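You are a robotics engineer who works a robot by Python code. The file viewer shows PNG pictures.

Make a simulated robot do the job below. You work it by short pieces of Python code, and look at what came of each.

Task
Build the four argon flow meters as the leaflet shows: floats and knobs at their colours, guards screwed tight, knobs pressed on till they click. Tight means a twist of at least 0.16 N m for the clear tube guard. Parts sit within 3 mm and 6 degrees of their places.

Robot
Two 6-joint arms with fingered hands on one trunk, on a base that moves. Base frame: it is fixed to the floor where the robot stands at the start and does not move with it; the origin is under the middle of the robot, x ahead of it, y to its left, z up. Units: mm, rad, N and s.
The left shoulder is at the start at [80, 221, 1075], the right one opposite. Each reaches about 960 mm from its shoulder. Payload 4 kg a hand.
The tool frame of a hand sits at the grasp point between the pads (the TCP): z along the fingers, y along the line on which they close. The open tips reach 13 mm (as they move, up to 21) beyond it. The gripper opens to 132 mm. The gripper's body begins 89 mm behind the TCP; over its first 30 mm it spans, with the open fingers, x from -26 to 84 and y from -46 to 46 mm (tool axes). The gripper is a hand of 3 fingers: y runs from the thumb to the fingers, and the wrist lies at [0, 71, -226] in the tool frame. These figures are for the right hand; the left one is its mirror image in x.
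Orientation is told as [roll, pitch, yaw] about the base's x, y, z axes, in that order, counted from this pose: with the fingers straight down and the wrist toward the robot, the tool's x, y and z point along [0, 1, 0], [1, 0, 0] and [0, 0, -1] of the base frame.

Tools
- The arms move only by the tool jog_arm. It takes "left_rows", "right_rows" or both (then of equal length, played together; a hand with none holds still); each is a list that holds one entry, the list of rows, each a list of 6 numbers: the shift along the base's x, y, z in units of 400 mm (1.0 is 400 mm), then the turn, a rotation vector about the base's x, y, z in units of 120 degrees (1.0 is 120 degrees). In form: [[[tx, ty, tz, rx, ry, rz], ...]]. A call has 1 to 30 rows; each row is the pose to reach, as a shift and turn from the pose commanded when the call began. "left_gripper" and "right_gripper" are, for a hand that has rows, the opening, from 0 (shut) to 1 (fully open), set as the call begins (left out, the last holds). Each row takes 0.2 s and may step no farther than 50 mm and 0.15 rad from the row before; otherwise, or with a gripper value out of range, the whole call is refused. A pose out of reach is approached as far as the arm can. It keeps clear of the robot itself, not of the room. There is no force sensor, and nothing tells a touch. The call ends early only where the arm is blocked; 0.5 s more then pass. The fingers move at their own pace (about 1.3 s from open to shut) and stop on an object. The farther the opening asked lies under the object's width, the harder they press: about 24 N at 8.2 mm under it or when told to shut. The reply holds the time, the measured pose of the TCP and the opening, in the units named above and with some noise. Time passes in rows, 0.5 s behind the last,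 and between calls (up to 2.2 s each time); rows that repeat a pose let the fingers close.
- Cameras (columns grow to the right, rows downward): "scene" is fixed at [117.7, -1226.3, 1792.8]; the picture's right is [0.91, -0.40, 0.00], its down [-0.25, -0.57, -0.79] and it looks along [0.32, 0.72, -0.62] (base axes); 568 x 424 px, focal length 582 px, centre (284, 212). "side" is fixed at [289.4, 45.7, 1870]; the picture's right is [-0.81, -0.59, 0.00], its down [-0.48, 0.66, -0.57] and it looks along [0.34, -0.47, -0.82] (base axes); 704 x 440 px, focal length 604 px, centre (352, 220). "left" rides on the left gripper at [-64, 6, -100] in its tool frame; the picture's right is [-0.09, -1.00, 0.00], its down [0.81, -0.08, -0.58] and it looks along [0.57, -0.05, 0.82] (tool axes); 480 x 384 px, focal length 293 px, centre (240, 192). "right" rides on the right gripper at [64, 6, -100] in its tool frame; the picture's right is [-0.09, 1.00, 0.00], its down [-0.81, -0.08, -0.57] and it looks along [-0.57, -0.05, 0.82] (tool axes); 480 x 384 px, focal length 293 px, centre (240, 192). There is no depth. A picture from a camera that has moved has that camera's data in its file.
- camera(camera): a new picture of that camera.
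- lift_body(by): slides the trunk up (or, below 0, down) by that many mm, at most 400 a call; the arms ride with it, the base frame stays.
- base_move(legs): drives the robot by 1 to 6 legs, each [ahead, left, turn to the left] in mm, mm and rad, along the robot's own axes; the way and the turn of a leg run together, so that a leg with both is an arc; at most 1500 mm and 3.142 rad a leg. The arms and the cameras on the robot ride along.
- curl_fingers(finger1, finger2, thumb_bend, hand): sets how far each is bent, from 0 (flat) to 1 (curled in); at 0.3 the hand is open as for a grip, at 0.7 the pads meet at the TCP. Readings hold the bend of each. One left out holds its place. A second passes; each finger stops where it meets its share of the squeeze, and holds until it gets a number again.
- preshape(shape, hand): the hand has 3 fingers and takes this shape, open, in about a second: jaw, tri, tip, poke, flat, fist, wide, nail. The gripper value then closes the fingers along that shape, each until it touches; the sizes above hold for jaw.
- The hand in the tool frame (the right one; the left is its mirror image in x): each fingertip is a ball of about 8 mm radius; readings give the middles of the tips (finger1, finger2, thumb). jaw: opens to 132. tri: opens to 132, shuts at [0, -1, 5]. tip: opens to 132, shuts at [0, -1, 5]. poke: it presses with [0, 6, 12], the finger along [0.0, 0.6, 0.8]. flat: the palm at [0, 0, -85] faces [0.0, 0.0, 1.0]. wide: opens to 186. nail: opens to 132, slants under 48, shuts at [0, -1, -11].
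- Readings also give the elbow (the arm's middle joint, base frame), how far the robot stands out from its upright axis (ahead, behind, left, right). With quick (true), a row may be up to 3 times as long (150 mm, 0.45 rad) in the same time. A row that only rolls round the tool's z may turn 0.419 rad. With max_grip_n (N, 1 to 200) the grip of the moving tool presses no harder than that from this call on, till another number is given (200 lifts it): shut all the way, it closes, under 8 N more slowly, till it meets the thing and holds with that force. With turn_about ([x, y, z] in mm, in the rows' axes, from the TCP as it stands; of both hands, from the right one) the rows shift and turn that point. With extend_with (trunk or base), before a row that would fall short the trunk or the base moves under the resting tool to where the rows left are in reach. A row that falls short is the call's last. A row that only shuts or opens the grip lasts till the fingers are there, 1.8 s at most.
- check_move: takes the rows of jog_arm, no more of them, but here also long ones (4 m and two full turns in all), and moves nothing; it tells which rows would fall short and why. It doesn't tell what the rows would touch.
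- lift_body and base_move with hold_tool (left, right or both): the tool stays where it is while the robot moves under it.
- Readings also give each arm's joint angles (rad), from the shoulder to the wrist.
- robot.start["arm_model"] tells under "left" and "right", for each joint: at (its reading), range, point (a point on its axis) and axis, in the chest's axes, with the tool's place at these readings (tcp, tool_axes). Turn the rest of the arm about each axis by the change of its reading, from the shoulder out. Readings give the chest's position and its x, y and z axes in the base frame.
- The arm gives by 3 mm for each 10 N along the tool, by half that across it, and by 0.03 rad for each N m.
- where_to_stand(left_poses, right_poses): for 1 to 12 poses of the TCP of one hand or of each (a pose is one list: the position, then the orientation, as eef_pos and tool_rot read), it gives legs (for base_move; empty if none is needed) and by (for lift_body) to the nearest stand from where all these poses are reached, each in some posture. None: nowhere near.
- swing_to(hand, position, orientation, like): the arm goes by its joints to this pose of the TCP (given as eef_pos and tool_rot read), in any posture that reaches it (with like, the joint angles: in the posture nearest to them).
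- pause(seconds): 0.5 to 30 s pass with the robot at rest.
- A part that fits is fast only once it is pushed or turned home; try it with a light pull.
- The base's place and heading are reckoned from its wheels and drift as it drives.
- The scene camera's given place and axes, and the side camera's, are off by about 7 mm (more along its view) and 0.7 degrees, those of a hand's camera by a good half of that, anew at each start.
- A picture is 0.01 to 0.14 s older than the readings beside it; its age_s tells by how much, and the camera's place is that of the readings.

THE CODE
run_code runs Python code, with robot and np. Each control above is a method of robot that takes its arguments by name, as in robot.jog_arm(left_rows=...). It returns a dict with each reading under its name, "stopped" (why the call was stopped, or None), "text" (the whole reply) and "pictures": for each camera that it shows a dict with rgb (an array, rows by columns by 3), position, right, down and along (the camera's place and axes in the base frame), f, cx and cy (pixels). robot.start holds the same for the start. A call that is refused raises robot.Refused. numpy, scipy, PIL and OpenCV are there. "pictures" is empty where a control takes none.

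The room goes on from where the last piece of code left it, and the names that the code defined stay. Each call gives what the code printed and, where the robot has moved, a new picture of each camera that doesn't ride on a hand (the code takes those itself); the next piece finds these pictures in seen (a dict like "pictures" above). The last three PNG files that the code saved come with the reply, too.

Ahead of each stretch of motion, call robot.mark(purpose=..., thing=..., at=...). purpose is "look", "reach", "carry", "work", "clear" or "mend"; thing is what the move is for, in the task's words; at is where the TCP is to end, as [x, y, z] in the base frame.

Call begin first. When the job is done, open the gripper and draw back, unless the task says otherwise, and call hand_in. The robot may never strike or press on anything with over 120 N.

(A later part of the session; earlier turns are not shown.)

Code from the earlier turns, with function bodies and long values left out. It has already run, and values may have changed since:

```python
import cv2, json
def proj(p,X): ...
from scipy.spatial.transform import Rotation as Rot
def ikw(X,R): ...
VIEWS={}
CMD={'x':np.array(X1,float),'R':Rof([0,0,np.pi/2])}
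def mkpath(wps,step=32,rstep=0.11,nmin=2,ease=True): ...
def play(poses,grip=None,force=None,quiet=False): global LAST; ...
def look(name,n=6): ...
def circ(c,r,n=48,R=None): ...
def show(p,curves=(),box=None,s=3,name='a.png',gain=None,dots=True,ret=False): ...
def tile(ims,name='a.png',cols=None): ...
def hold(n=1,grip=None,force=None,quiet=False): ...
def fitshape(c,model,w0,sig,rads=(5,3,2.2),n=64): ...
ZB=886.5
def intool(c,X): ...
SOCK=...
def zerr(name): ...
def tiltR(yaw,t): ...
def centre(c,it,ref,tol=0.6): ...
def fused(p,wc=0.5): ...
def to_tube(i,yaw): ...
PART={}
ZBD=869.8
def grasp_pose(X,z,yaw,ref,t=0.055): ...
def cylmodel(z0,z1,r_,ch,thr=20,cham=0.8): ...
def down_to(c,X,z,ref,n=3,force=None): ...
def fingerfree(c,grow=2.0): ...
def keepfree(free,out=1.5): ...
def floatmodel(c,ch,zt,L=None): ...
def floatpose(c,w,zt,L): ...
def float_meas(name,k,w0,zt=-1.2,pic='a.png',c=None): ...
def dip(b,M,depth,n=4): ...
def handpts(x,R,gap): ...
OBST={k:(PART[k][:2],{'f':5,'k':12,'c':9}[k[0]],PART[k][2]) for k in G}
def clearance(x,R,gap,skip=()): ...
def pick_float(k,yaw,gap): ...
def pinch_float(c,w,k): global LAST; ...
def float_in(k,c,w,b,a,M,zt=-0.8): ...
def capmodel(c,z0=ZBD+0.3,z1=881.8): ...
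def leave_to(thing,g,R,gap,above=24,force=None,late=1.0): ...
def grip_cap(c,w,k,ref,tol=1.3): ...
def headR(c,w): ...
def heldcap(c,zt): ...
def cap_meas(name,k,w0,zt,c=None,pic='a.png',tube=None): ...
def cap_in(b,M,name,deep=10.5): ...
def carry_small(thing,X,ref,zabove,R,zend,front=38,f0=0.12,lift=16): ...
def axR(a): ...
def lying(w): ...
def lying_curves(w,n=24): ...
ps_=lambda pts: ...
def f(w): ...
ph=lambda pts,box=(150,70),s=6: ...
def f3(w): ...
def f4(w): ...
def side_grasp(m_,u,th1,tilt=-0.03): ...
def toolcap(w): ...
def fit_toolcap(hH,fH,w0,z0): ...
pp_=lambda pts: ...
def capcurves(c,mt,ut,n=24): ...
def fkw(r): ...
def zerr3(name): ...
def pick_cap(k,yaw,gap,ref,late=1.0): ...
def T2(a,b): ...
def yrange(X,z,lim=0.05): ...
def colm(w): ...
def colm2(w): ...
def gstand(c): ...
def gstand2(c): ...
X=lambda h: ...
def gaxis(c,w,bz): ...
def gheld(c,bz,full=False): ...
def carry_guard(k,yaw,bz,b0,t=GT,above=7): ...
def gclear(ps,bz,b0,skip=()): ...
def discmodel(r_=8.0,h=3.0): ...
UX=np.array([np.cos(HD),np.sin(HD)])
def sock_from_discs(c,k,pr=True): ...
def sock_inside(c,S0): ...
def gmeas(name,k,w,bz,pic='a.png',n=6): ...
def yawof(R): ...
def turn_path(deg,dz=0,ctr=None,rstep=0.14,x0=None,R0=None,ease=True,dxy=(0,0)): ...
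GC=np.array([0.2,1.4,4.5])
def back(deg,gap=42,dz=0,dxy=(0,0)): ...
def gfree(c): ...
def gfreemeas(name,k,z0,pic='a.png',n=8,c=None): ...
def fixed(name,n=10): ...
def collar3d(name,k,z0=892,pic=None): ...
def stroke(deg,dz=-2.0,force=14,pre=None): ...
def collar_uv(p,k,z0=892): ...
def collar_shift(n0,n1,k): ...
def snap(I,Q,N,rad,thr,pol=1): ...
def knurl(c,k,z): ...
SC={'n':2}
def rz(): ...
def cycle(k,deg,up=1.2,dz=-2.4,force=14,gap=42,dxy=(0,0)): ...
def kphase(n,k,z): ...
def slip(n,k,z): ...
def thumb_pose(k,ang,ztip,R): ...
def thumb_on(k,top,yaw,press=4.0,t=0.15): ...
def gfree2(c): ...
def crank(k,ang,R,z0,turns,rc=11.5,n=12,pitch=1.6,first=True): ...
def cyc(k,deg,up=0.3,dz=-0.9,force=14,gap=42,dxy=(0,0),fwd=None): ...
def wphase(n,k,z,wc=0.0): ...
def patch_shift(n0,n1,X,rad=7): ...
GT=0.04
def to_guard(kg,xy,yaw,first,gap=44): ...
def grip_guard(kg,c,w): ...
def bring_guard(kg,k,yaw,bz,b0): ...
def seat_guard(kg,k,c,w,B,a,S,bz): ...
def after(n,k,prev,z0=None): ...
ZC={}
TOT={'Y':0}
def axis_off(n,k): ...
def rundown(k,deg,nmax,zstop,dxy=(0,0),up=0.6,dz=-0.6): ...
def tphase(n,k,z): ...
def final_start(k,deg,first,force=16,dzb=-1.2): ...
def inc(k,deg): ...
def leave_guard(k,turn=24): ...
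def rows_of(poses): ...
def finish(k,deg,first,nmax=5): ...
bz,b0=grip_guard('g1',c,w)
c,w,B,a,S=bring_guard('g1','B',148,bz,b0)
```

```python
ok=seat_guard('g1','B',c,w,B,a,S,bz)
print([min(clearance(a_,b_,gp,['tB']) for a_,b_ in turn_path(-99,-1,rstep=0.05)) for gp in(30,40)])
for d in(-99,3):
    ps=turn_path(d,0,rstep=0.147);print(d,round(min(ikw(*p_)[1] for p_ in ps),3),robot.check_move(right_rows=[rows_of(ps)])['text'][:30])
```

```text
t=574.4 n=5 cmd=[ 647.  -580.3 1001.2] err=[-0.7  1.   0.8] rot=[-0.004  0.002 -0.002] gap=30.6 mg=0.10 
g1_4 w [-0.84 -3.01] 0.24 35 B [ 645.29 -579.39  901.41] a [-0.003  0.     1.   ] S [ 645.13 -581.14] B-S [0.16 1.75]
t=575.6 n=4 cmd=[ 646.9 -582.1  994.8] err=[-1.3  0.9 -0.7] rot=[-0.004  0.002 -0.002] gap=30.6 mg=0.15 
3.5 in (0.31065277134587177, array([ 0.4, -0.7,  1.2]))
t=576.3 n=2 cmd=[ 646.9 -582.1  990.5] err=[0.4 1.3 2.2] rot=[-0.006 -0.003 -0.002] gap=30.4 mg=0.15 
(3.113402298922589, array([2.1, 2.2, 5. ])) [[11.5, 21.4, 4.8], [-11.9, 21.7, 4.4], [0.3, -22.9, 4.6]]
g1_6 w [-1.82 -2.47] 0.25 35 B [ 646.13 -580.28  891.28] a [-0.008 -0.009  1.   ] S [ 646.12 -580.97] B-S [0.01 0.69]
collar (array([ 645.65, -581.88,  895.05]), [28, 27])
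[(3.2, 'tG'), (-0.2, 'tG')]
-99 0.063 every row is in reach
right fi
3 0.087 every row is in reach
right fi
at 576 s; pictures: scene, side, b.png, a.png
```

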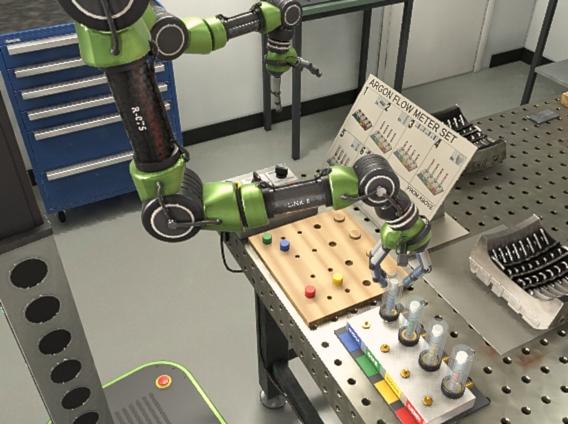

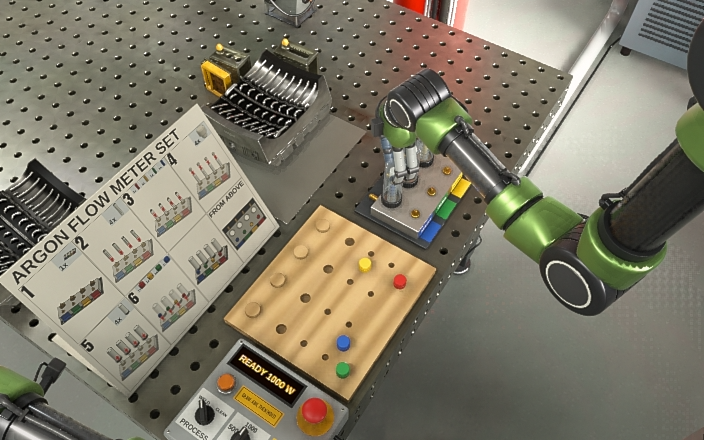

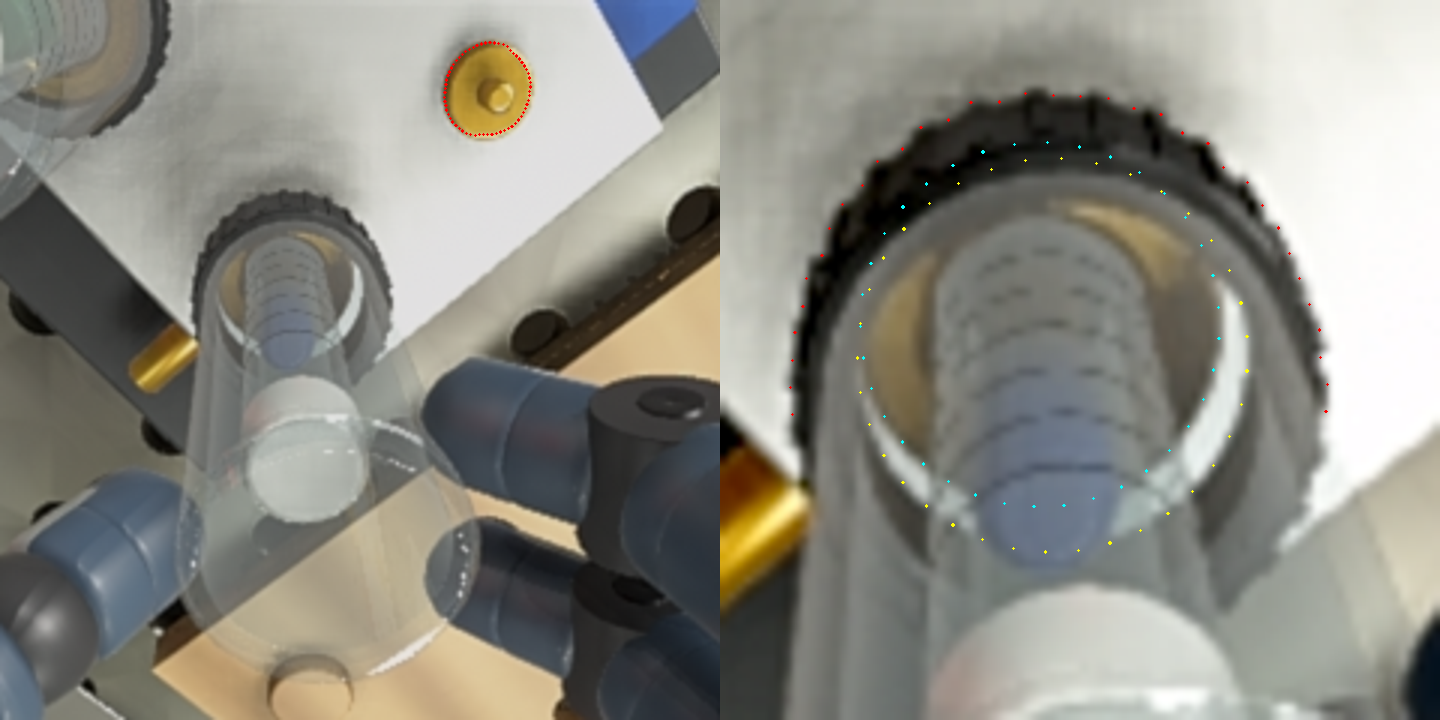

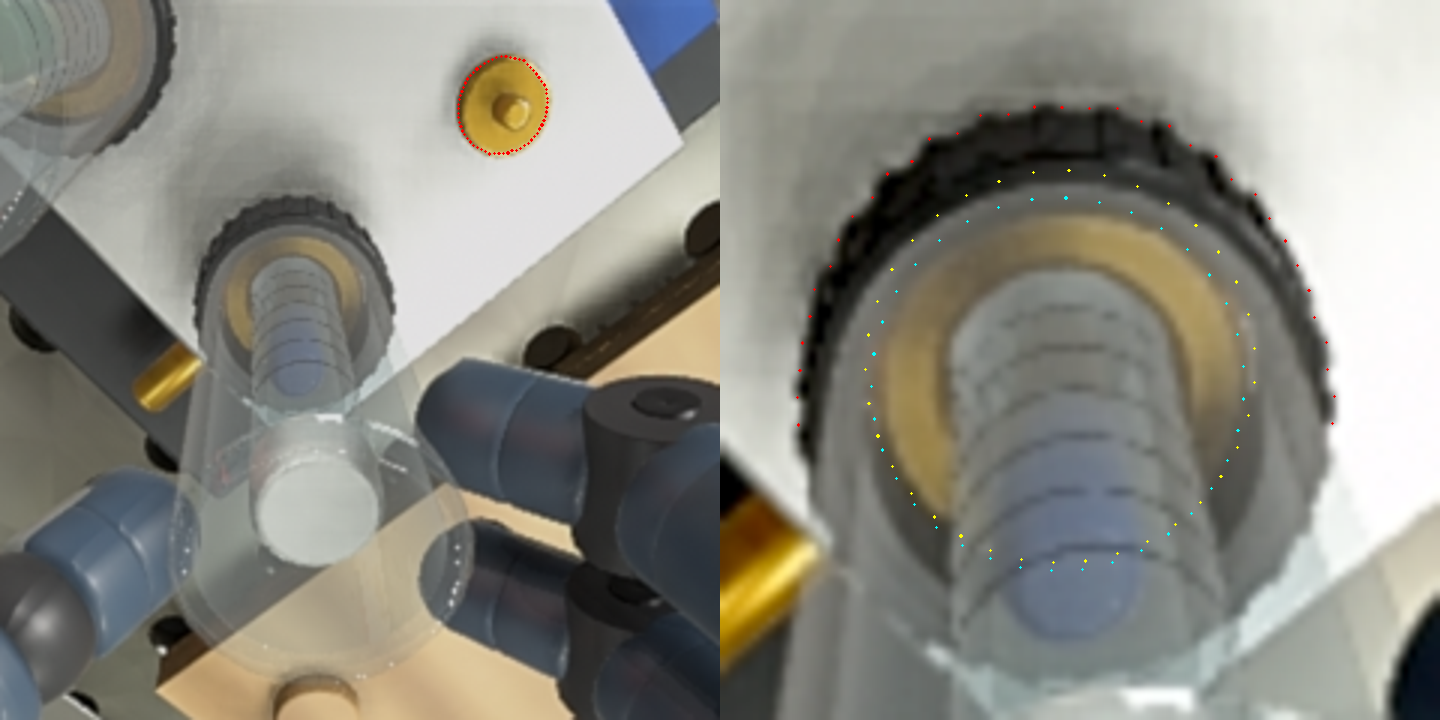

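```python
TOT['B']=0;SC['n']=1;ZC['B']=895
robot.mark(purpose='work',thing='clear tube guard',at=CMD['x'].tolist())
o0=axis_off('g1_6','B');print(o0)
r=play(turn_path(-99,-0.3,rstep=0.147,dxy=np.clip(o0[0]*0.6,-1,1)));TOT['B']+=99;after('B1c','B','B0');o1=axis_off('B1c','B');print(o1)
d=np.clip(0.5*o1[0],-1,1)
n,z1,sh,sl,q=cyc('B',102,up=2.0,dz=-1.3,gap=40,force=12,dxy=d);TOT['B']+=102
print([axis_off(n_,'B') for n_ in('B2o','B2c')],min(clearance(a_,b_,40,['tB']) for a_,b_ in turn_path(102,0.6,rstep=0.05)))
tile([show(VIEWS[n+'o'],box=(100,20,340,250),s=3.5,ret=True),show(VIEWS[n+'c'],box=(100,20,340,250),s=3.5,ret=True)],'a.png')
```

```text
(array([0.49, 1.23]), array([-0.64,  1.26,  6.7 ]))
t=579.3 n=13 cmd=[ 644.8 -582.1  990.2] err=[-0.3 -0.3  2.8] rot=[-0.004  0.001  0.006] gap=30.7 mg=0.06 
B1c t=579.3 yaw 49 z 990.2 collar [ 645.58 -581.63  894.46] shift [-0.04  0.21 -0.6 ] wph (3.3, 132) rz [0.0047 0.006  0.0064] err [-0.3 -0.3  2.8] [ 21.  22. -23.]
(array([-0.12, -1.08]), array([-0.62,  1.34,  6.5 ]))
B2c t=587.3 yaw 49 z 990.9 collar [ 645.56 -581.57  893.95] shift [-0.04  0.04 -0.55] wph (3.0, 136) rz [-0.0007  0.0001 -0.0016] err [-1.   0.4 -0.7] [ 22.  22. -23.]
[(array([-0.33,  0.41]), array([0.19, 1.64, 5.9 ])), (array([-0.14, -0.6 ]), array([-0.56,  1.45,  5.05]))] (0.7, 'tG')
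at 587 s; pictures: scene, side, a.png
```

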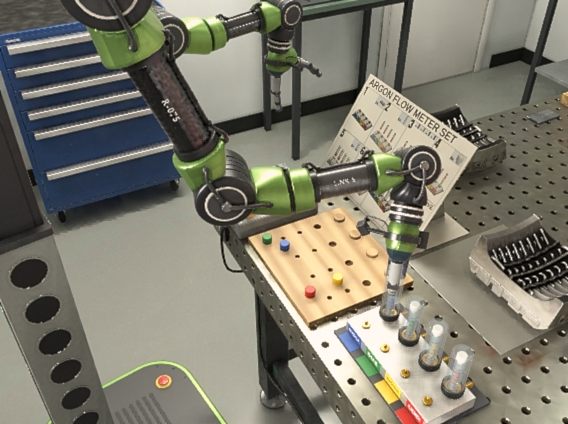

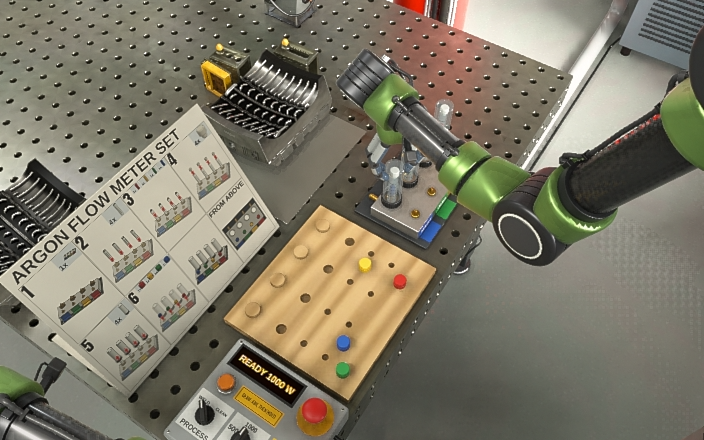

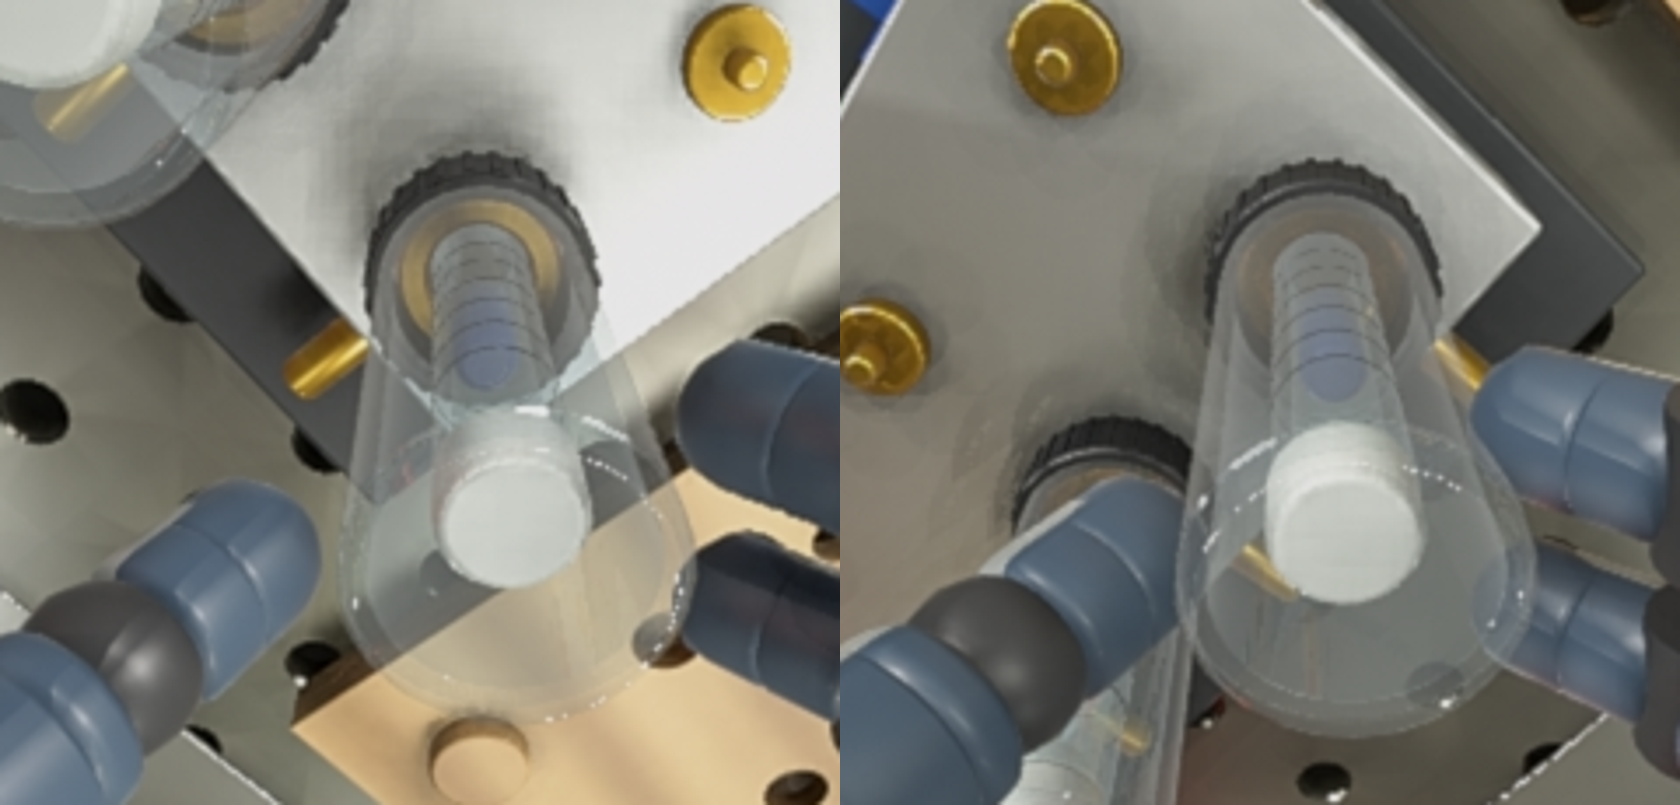

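```python
print('Y',wphase('Yoff','Y',888,0.3),wphase('G11i3','Y',888,0.),wphase('Goff','Y',888,0.3),'R',wphase('R13o','R',888,0.),wphase('Y11i3','R',888,0.),wphase('Yoff','R',888,0.3))
n=rundown('B',102,8,888.9,up=0.6,dz=-0.6)
tile([show(VIEWS[n+'o'],box=(100,20,340,250),s=3.5,ret=True),show(VIEWS[n+'c'],box=(100,20,340,250),s=3.5,ret=True)],'a.png')
```

```text
Y (8.2, 120) (6.4, 82) (6.5, 92) R (0.1, 76) (12.0, 70) (12.2, 90)
B3c t=595.3 yaw 49 z 990.9 collar [ 645.58 -581.73  893.3 ] shift [-0.04 -0.11 -0.64] wph (5.6, 128) rz [0.0045 0.0039 0.0061] err [-0.8  0.7 -1.2] [ 22.  22. -23.]
B4c t=603.1 yaw 49 z 990.9 collar [ 645.53 -581.75  892.84] shift [-0.17 -0.08 -0.5 ] wph (10.4, 118) rz [-0.0015 -0.002  -0.001 ] err [ 0.6 -1.  -2.2] [ 22.  22. -24.]
B5c t=611.0 yaw 49 z 990.9 collar [ 645.46 -581.72  892.46] shift [ 0.02  0.06 -0.41] wph (9.7, 144) rz [-0.0028 -0.0009 -0.0011] err [ 1.1  0.4 -1.4] [ 21.  22. -22.]
B6c t=618.5 yaw 49 z 990.9 collar [ 645.53 -581.77  891.65] shift [ 0.13 -0.16 -0.87] wph (0.1, 122) rz [-0.0002  0.002   0.0017] err [-1.5  0.  -0.5] [ 22.  22. -22.]
B7c t=626.6 yaw 49 z 990.9 collar [ 645.54 -581.62  890.98] shift [-0.13  0.22 -0.57] wph (5.1, 160) rz [-0.0038 -0.005  -0.0043] err [-0.1 -0.2 -0.6] [ 22.  22. -24.]
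B8c t=634.5 yaw 49 z 990.9 collar [ 645.44 -581.66  890.51] shift [-0.1  -0.05 -0.56] wph (5.0, 154) rz [-0.0016 -0.0019 -0.0015] err [ 0.6 -0.1 -1.5] [ 23.  22. -23.]
B9c t=642.6 yaw 49 z 990.9 collar [ 645.62 -581.62  889.74] shift [ 0.44 -0.23 -1.01] wph (7.7, 124) rz [0.0022 0.003  0.0022] err [ 0.1 -0.1 -0.7] [ 22.  22. -23.]
B10c t=650.6 yaw 49 z 990.9 collar [ 645.51 -581.67  889.58] shift [-0.23  0.   -0.03] wph (10.9, 123) rz [-0.0038 -0.0029 -0.0022] err [-0.2 -0.9  0. ] [ 22.  22. -24.]
total 1017
at 651 s; pictures: scene, side, a.png
```

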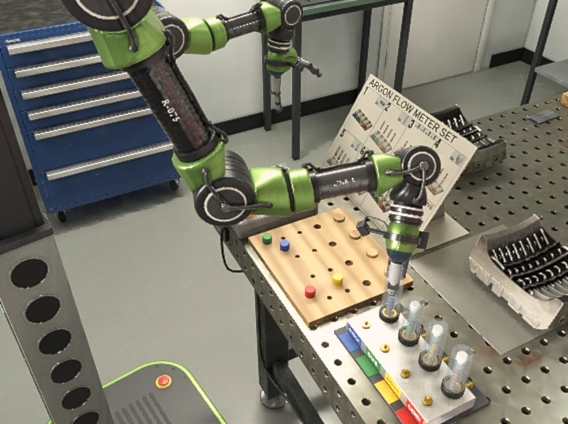

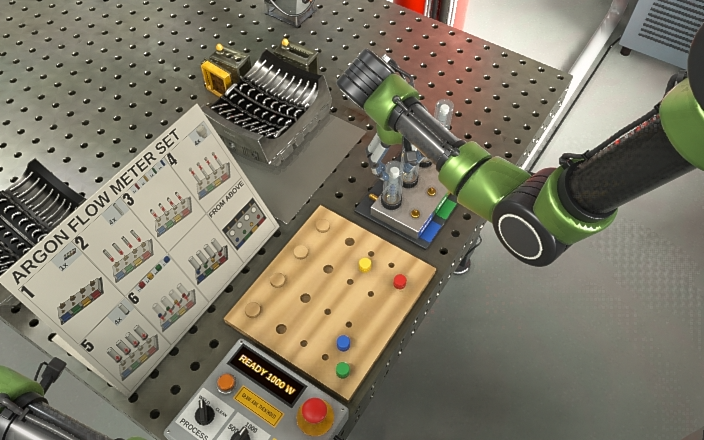

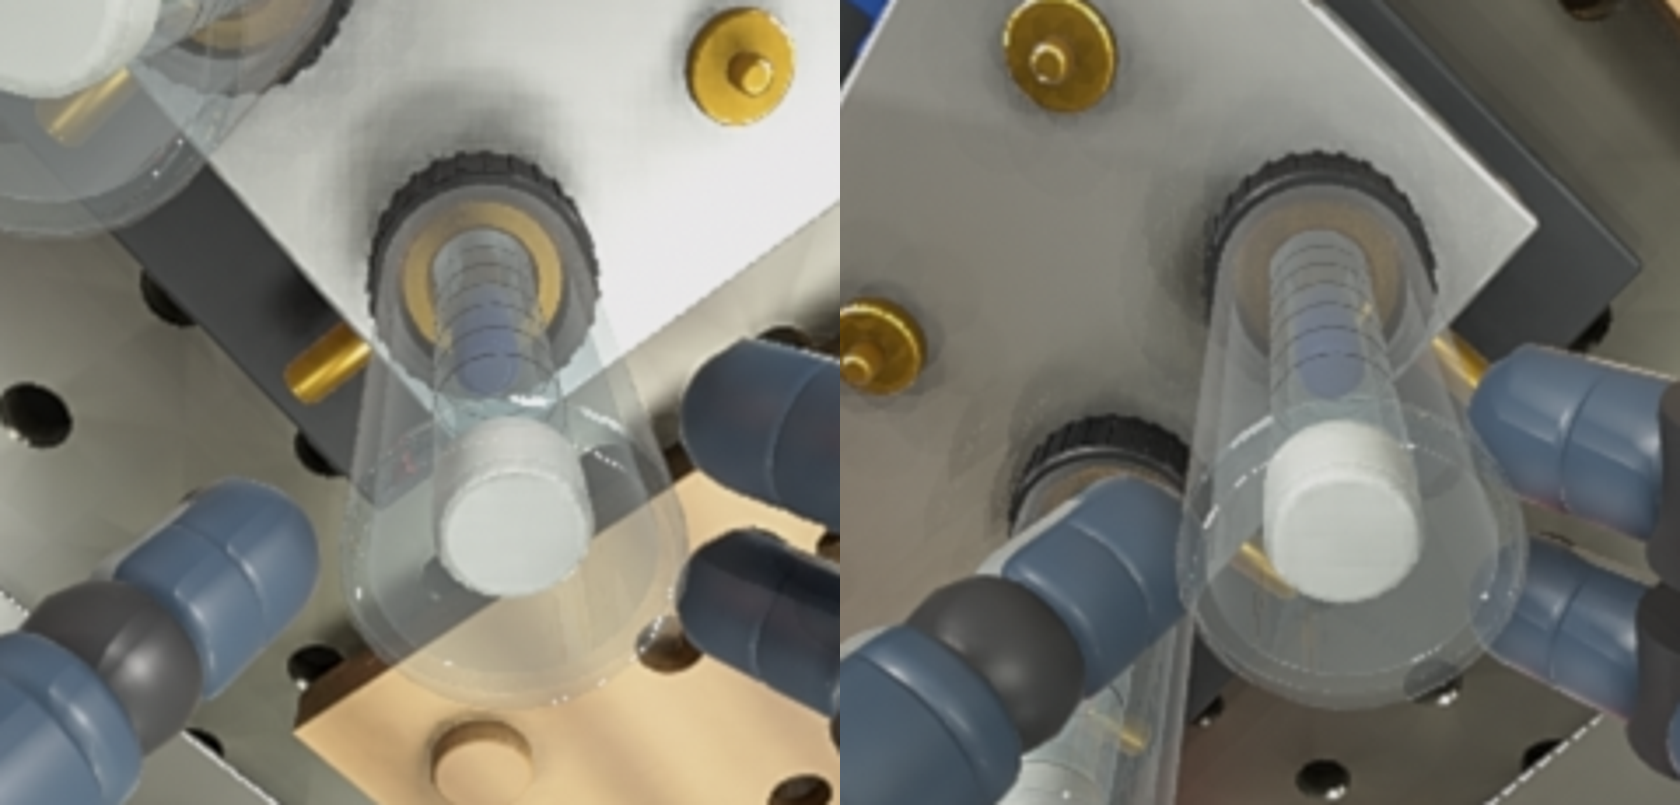

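```python
finish('B',102,64,nmax=3)
```

```text
B11c t=657.8 yaw 87 z 989.7 collar [ 645.47 -581.68  889.04] shift [-0.26  0.28 -0.34] wph (0.3, 140) rz [0.0016 0.0027 0.0056] err [0.5 0.1 0.2] [ 23.  21. -24.]
tphase 2.6 3.2
B11i1 t=658.7 yaw 77 z 989.7 collar [ 645.54 -581.66  888.99] shift [ 0.27 -0.16 -0.16] wph (4.6, 149) rz [0.0058 0.0082 0.0066] err [0.4 0.2 0.2] [ 23.  21. -24.]
   total 1091 lag step 1.2 sum 1.2
B11i2 t=659.5 yaw 67 z 989.6 collar [ 645.52 -581.65  888.97] shift [ 0.17 -0.14 -0.28] wph (9.9, 126) rz [0.0104 0.0108 0.0116] err [-0.7 -0.4  0.3] [ 23.  22. -24.]
   total 1101 lag step 2.2 sum 3.4
B11i3 t=660.5 yaw 57 z 989.6 collar [ 645.51 -581.67  888.94] shift [-0.05  0.03  0.06] wph (10.6, 164) rz [0.005  0.0065 0.0073] err [-0.8 -0.7  0.2] [ 23.  22. -24.]
   total 1111 lag step -1.8 sum 1.5
at 661 s; pictures: scene, side, a.png
```

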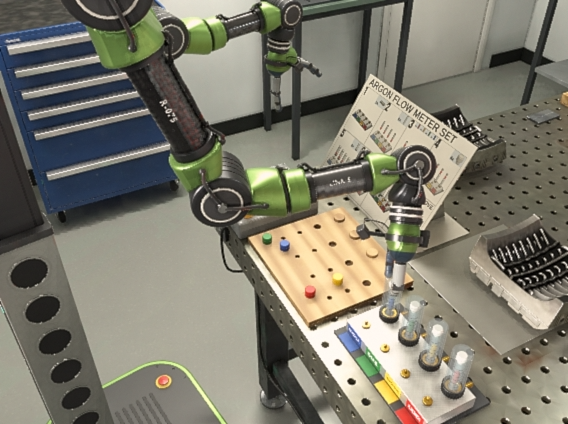

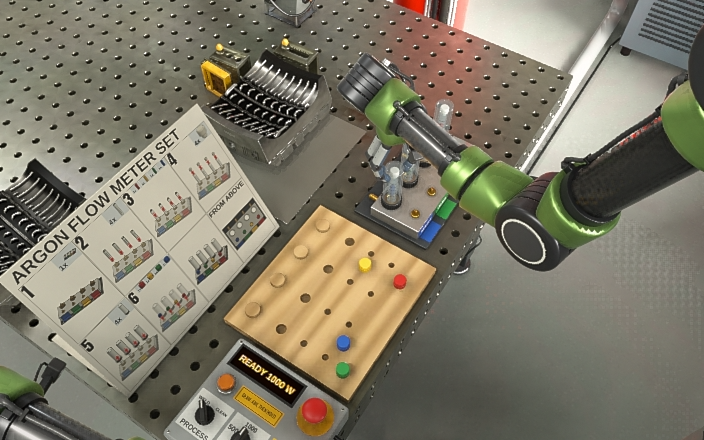

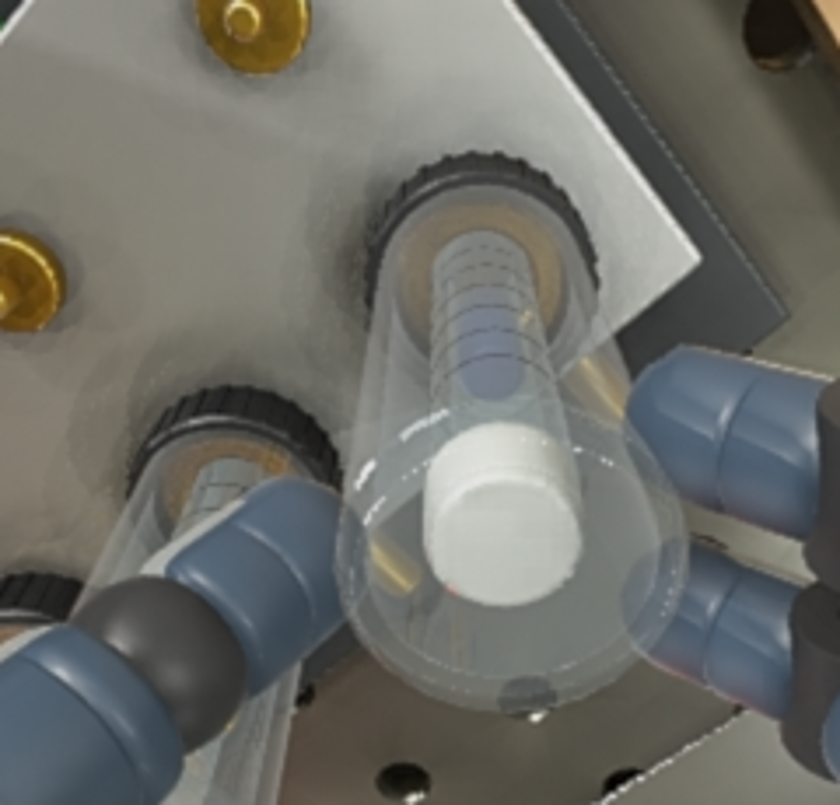

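```python
KREF=np.array([0,2.0,4.2]);KT=0.03
STEM={k:SOCK[k][:2]-56*UX for k in 'RYGB'};print(STEM,[(k,PART['k'+k]) for k in 'RYGB'])
for k in 'BGYR':
    print(k,'stem margin',[round(ikw(np.r_[STEM[k],z],tiltR(93,KT))[1],2) for z in(900,930,1010)],'pick',[(y,round(ikw(*grasp_pose(PART['k'+k],880.6,y,KREF,KT))[1],2),round(ikw(np.r_[PART['k'+k][:2],935],tiltR(y,KT))[1],2),clearance(*grasp_pose(PART['k'+k],880.6,y,KREF,KT),30,['k'+k])[0]) for y in(93,100,110,120,130)])
fixed('now');
for k in 'BGYR':
    X=np.array(PART['k'+k],float);print(k,patch_shift('R1','now',X) if k=='Y' else '')
ims=[]
for n_,X in(('g1_3',np.r_[PART['kR'][:2],880]),('B10c',np.r_[STEM['B'],892]),('G10c',np.r_[STEM['G'],892]),('Y9c',np.r_[STEM['Y'],892])):
    c=fused(VIEWS[n_]);uv=proj(c,X[None])[0];ims.append(show(c,box=(uv[0]-22,uv[1]-22,uv[0]+22,uv[1]+22),s=10,ret=True))
tile(ims,'a.png')
for n_ in VIEWS:
    c=VIEWS[n_]
    if 'r' not in c: continue
    c=fused(c)
    for k in 'BGYR':
        X=np.r_[PART['k'+k][:2],880];uv=proj(c,X[None])[0];d=np.linalg.norm(X-c['position'])
        if 30<uv[0]<450 and 25<uv[1]<330 and d<175 and (X-c['position'])@c['along']>0: print(n_,k,uv.round(),round(d),end='; ')
```

```text
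{'R': array([ 600.07320713, -781.66248824]), 'Y': array([ 596.67320713, -715.66248824]), 'G': array([ 593.37320713, -649.66248824]), 'B': array([ 589.97320713, -584.06248824])} [('R', array([ 532.2, -445.3,  887. ])), ('Y', array([ 605.30341123, -435.09911133,  887.49583566])), ('G', array([ 514.85647327, -244.19542354,  887.03016247])), ('B', array([ 543.92116859, -284.29651454,  887.0249668 ]))]
B stem margin [np.float64(0.7), np.float64(0.63), np.float64(0.44)] pick [(93, np.float64(0.25), np.float64(0.12), 0.6), (100, np.float64(0.31), np.float64(0.18), -0.2), (110, np.float64(0.4), np.float64(0.28), 0.3), (120, np.float64(0.5), np.float64(0.38), 2.6), (130, np.float64(0.61), np.float64(0.49), 3.2)]
G stem margin [np.float64(0.81), np.float64(0.73), np.float64(0.54)] pick [(93, np.float64(0.19), np.float64(0.05), 7.5), (100, np.float64(0.24), np.float64(0.11), 4.1), (110, np.float64(0.33), np.float64(0.2), 0.0), (120, np.float64(0.42), np.float64(0.3), -2.3), (130, np.float64(0.52), np.float64(0.4), -2.5)]
Y stem margin [np.float64(0.91), np.float64(0.83), np.float64(0.63)] pick [(93, np.float64(0.5), np.float64(0.38), 47.0), (100, np.float64(0.57), np.float64(0.45), 44.0), (110, np.float64(0.68), np.float64(0.56), 39.9), (120, np.float64(0.79), np.float64(0.67), 35.3), (130, np.float64(0.9), np.float64(0.78), 30.7)]
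R stem margin [np.float64(0.96), np.float64(0.9), np.float64(0.72)] pick [(93, np.float64(0.49), np.float64(0.37), 42.8), (100, np.float64(0.57), np.float64(0.45), 45.7), (110, np.float64(0.68), np.float64(0.56), 50.0), (120, np.float64(0.79), np.float64(0.68), 47.2), (130, np.float64(0.89), np.float64(0.73), 41.5)]
B 
G 
Y [array([0.02, 0.03]), array([ 0.04, -0.03])]
R 
fY0 Y [308. 210.] 167; fY0 R [291.  74.] 131; fY1 Y [321. 242.] 148; fY1 R [306.  89.] 106; fY2 Y [321. 242.] 148; fY2 R [306.  89.] 107; fB0 Y [117. 175.] 149; fB1 Y [108. 205.] 131; fB1 R [189.  28.] 100; fB2 Y [108. 205.] 131; fB2 R [189.  28.] 100; fR0 B [287. 208.] 162; fR1 B [296. 238.] 144; fR2 B [296. 238.] 144; fG0 B [236.  71.] 127; fG0 G [323. 133.] 144; fG1 B [250.  87.] 103; fG1 G [351. 157.] 125; fG2 B [242.  88.] 103; fG2 G [344. 158.] 124; fG2b B [242.  88.] 103; fG2b G [344. 158.] 124; fG2c B [242.  88.] 105; fG2c G [343. 157.] 126; c4_0 Y [281. 197.] 150; c4_0 R [433. 133.] 159; c4_1 Y [292. 228.] 135; c4_2 Y [290. 229.] 135; c3_0 Y [180.  72.] 124; c3_1 Y [169.  91.] 103; c3_2 Y [168.  92.] 103; c3_2b Y [172.  79.] 116; ly0 Y [193.  75.] 123; ly1 Y [187. 108.] 100; ly2 Y [190. 107.] 101; ly3 Y [227.  81.] 102; ly4 Y [226.  81.] 103; ly5 Y [230.  66.] 123; c2_0 B [396.  35.] 134; c2_0b B [396.  35.] 134; c2_0c B [396.  35.] 134; c2_1 B [427.  51.] 116; c2_1b B [427.  51.] 116; c2_1c B [428.  51.] 116; c2_2 B [429.  50.] 115; c2_2b B [429.  50.] 115; c2_2c B [403.  44.] 129;
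at 661 s; pictures: a.png
```

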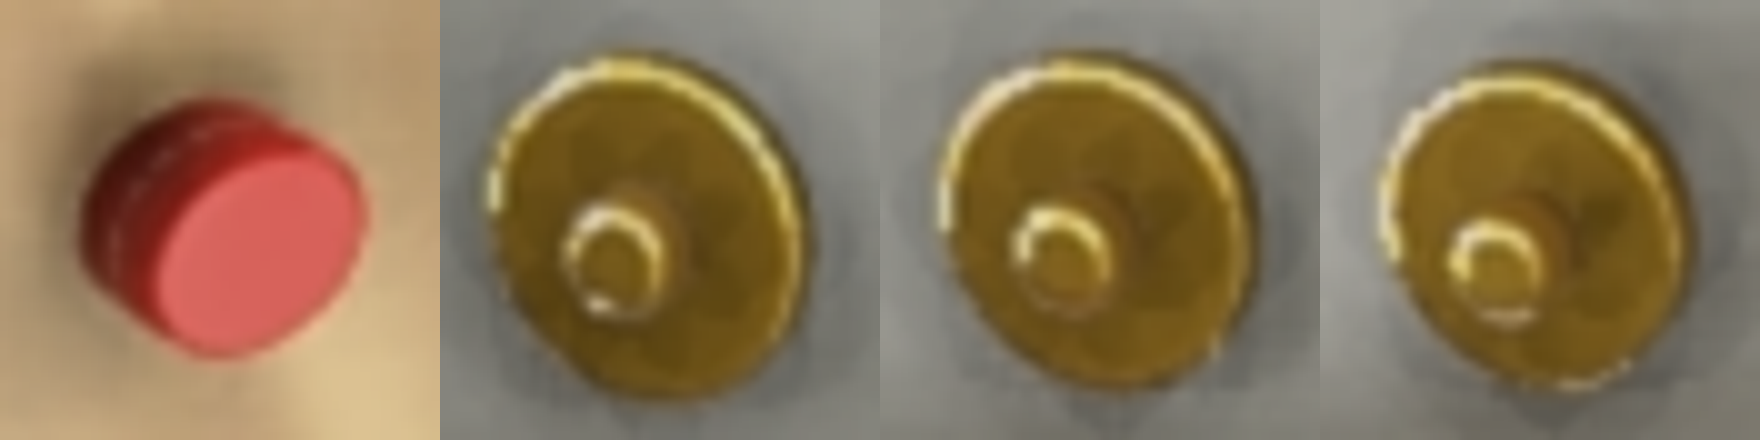

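```python
ims=[]
for n_,k in(('fG1','B'),('fG1','G'),('c3_1','Y'),('fY1','R')):
    c=fused(VIEWS[n_]);kf=keepfree(fingerfree(c)) if k!='B' else None
    m_=lambda w:[([(np.r_[w[:2],ZBD+0.8],w[2],None),(np.r_[w[:2],ZBD+w[3]-1.2],w[2],None),(np.r_[w[:2],ZBD+w[3]],w[2]-1.2,None)],k,1,15,kf)]
    X0=PART['k'+k][:2]+([0,0] if k!='Y' else [0,0])
    w,E,e=fitshape(c,m_,[*X0,12,17.5],[6,6,1,2],rads=(14,8,5,3,2.2));print(n_,k,w.round(2),round(e,2),len(E))
    uv=proj(c,np.r_[w[:2],879][None])[0];ims.append(show(c,[(E,'white')],box=(uv[0]-48,uv[1]-48,uv[0]+48,uv[1]+48),s=4.8,gain=0.8,ret=True))
tile(ims,'a.png');ims=[]
for n_,k in(('B10c','B'),('B10o','B'),('Y9c','Y'),('g4_4','Y')):
    c=fused(VIEWS[n_]);wd,E,e=fitshape(c,lambda w:discmodel(w[2],w[3])(w),[*STEM[k],8.3,4.5],[3,3,1,1],rads=(5,3,2.2));print(n_,wd.round(2),e)
    uv=proj(c,np.r_[wd[:2],893][None])[0];ims.append(show(c,[(circ(np.r_[wd[:2],898.5],3,16),'red'),(circ(np.r_[wd[:2],ZB+wd[3]],3,12),'cyan')],box=(uv[0]-20,uv[1]-20,uv[0]+20,uv[1]+20),s=11.5,ret=True))
tile(ims,'b.png')
print([(y,clearance(*grasp_pose(PART['kB'],880.6,y,KREF,KT),26,['kB'])[0]) for y in(120,124,128,132)])
```

```text
fG1 B [ 543.53 -284.91   11.48   18.85] 0.18 62
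fG1 G [ 515.92 -244.59   12.13   16.58] 0.12 20
c3_1 Y [ 603.91 -430.93   11.17   19.98] 0.22 53
fY1 R [ 532.2 -445.3   12.    17.5] 0.0 0
B10c [ 590.06 -584.31    8.13    9.82] 0.14578750958912146
B10o [ 588.85 -583.59    8.61    4.2 ] 0.11318847708453905
Y9c [ 596.99 -716.22    8.08    8.41] 0.20081298013582655
g4_4 [ 596.42 -715.      8.67    4.15] 0.10894665494743448
[(120, 4.1), (124, 5.2), (128, 5.2), (132, 4.0)]
at 661 s; pictures: a.png, b.png
```

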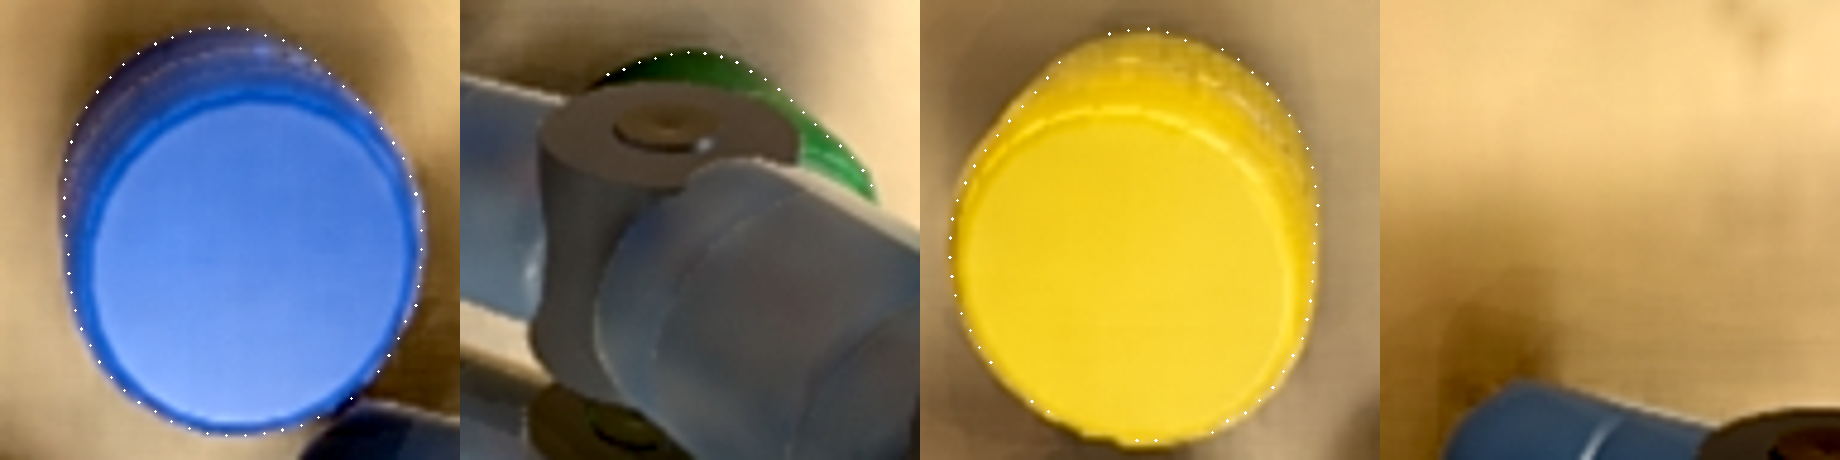

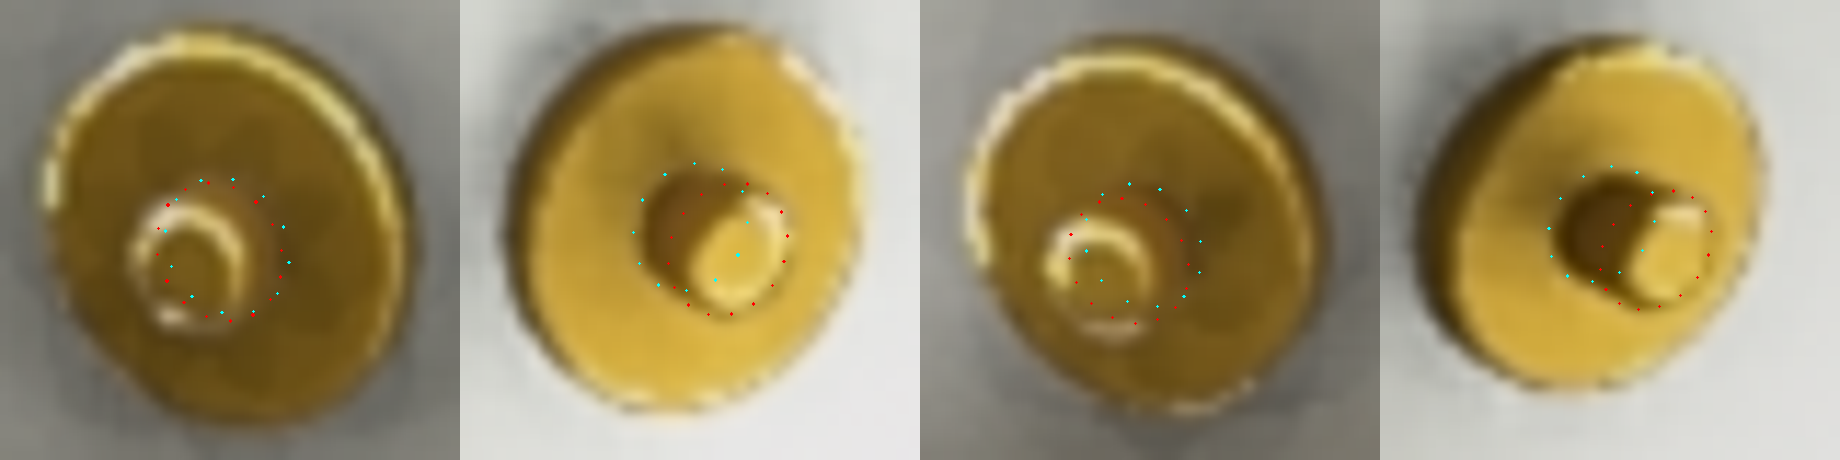

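```python
leave_guard('B',turn=30)
KR,KH=11.5,18.6
def knobmodel(c,k,r_=None):
    kf=keepfree(fingerfree(c)) if k!='B' else keepfree(fingerfree2(c))
    return lambda w:[([(np.r_[w[:2],ZBD+0.8],KR,None),(np.r_[w[:2],ZBD+KH-1.2],KR,None),(np.r_[w[:2],ZBD+KH],KR-1.2,None)],k,1,15,kf)]
def fingerfree2(c,grow=2.0):
    "from the hand's own geometry"
    m_=np.zeros((384,480),np.uint8);ft=np.array(c['r']['right_fingertips'])
    for (fx,fy,fz),sg in zip(ft,(1,1,-1)):
        for s_ in np.linspace(0,1,6):
            P=c['tx']+c['tR']@np.array([round(fx/12)*12,fy+sg*10.5*s_,fz-17*s_]);uv=proj(c,P[None])[0];rr=(8.6+1.4*s_)*c['f']/((P-c['position'])@c['along'])
            cv2.circle(m_,(int(uv[0]),int(uv[1])),int(rr+0.5),1,-1)
    return cv2.distanceTransform(1-m_,cv2.DIST_L2,3)>grow
def to_knob(k,yaw,gap,wps_fn):
    g,R=grasp_pose(PART['k'+k],880.8,yaw,KREF,KT);robot.mark(purpose='reach',thing={'R':'red','Y':'yellow','G':'green','B':'blue'}[k]+' knob',at=g.tolist())
    x=CMD['x'].copy();rv=Rot.from_matrix(R@CMD['R'].T).as_rotvec();Rk=lambda f_,R0_=CMD['R']:Rot.from_rotvec(f_*rv).as_matrix()@R0_
    ps=mkpath(wps_fn(x,g,Rk)+[(g+[0,0,23],R)],step=34,rstep=0.11);cl=min(clearance(a_,b_,gap) for a_,b_ in ps);mg=min(ikw(*p_)[1] for p_ in ps);print(len(ps),'clear',cl,'margin',round(mg,2));assert cl[0]>4
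    r=play(ps,grip=gap)
    c=fused(look('k'+k+'_0',6));w,E,e=fitshape(c,knobmodel(c,k),PART['k'+k][:2],[4,4],rads=(8,5,3,2.2));print(w.round(2),round(e,2),len(E),'shift',(w-PART['k'+k][:2]).round(1),zerr3('tmp'))
    show(c,[(E,'white')],s=2,name='a.png');return c,w
for k in 'RYGB': OBST['k'+k]=(OBST['k'+k][0],11.7,888.6)
c,w=to_knob('B',126,26,lambda x,g,Rk:[(x+[-25,70,-2],Rk(0.4)),(g+[12,-45,62],Rk(0.95))])
```

```text
t=662.8 n=5 cmd=[ 645.8 -582.9 1014.6] err=[-0.7 -0.4 -0.2] rot=[-0.002  0.    -0.   ] gap=38.5 mg=0.13 
rz [-0.0012 -0.0001 -0.0009] wph (10.6, 162) (10.9, 145) (array([ 645.53, -581.65,  889.  ]), [29, 28])
12 clear (6.4, 'tB') margin 0.38
t=666.4 n=12 cmd=[ 545.2 -286.   907.9] err=[ 1.9 -1.1 -0.3] rot=[0.003 0.002 0.001] gap=26.6 mg=0.38 
[ 542.35 -284.39] 0.21 55 shift [-1.6 -0.1] (1.0650877925360949, array([ 1.1, -0.3,  2.5]))
at 666 s; pictures: scene, side, a.png
```

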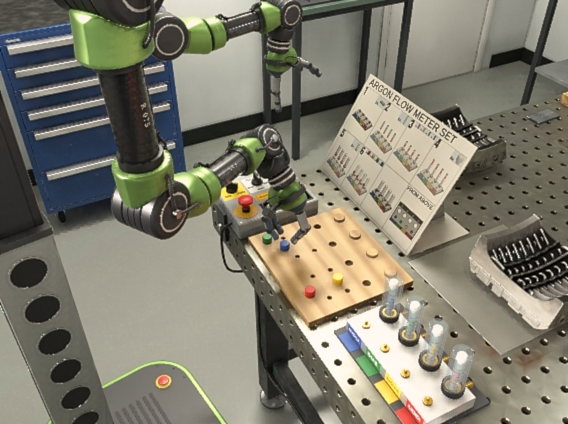

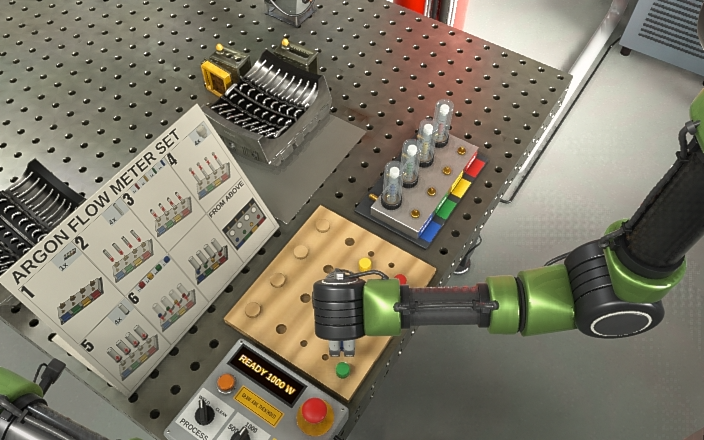

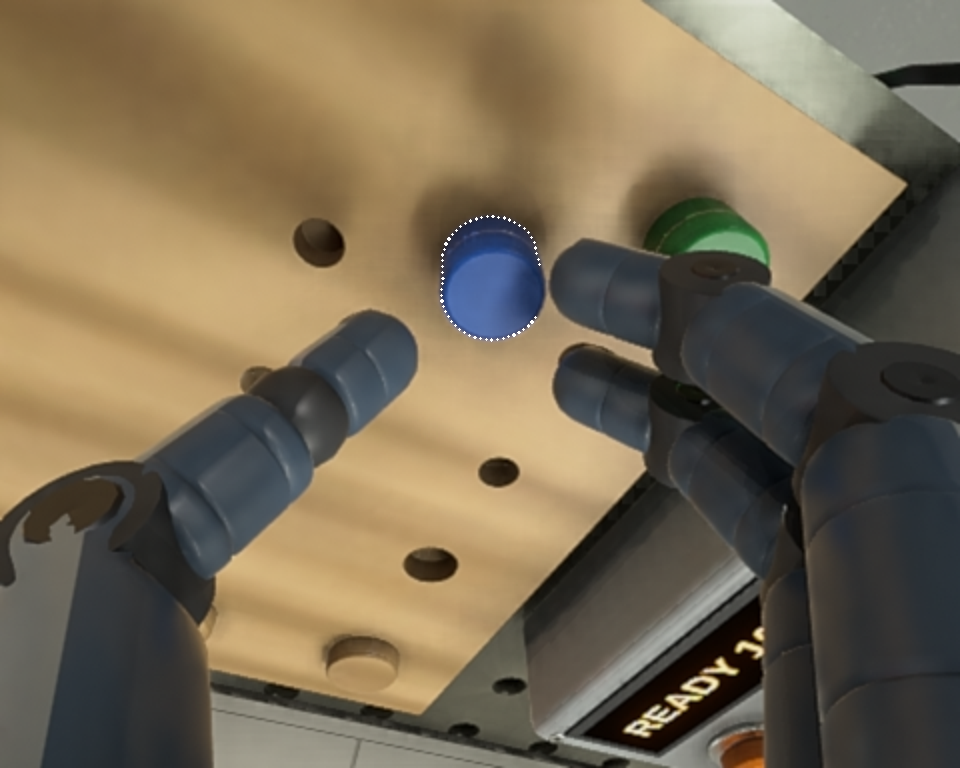

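```python
def grip_knob(k,c,w,force=20):
    r=down_to(c,w,880.7,KREF,force=force)
    c=fused(look('k'+k+'_1',6));w1,E,e=fitshape(c,knobmodel(c,k),w,[3,3]);it=intool(c,np.r_[w1,881]);print('in tool',it.round(2),round(e,2),len(E),zerr3('tmp'))
    assert np.linalg.norm(it[:2]-KREF[:2])<3.3
    centre(c,it,KREF[:2],1.6)
    r=hold(1,grip=0,force=force);print(r['right_fingertips'],zerr3('tmp'))
    c2=fused(look('k'+k+'_2',6),0.25);bz=c2['tx'][2]-ZBD+0.05;print('bz',round(bz,2))
    tile([show(c,[(E,'white')],box=(165,105,335,245),s=5,ret=True),show(c2,box=(165,105,335,245),s=5,ret=True)],'a.png');return bz
bz=grip_knob('B',c,w)
```

```text
t=667.5 n=3 cmd=[ 542.7 -286.4  884.7] err=[ 0.6 -0.4  0.7] rot=[0.003 0.002 0.001] gap=26.6 mg=0.54 
in tool [-0.49  1.68  4.06] 0.22 57 (1.4079082952573192, array([0.7, 0.7, 2.8]))
t=668.8 n=1 cmd=[ 542.7 -286.4  884.7] err=[ 0.5 -0.5  0.8] rot=[0.003 0.002 0.001] gap=15.2 mg=0.57 
[[11.5, 14.0, 5.6], [-11.2, 17.6, 6.4], [0.1, -14.9, 3.5]] (1.3923555402878947, array([0.9, 0.8, 2.5]))
bz 15.54
at 669 s; pictures: scene, side, a.png
```

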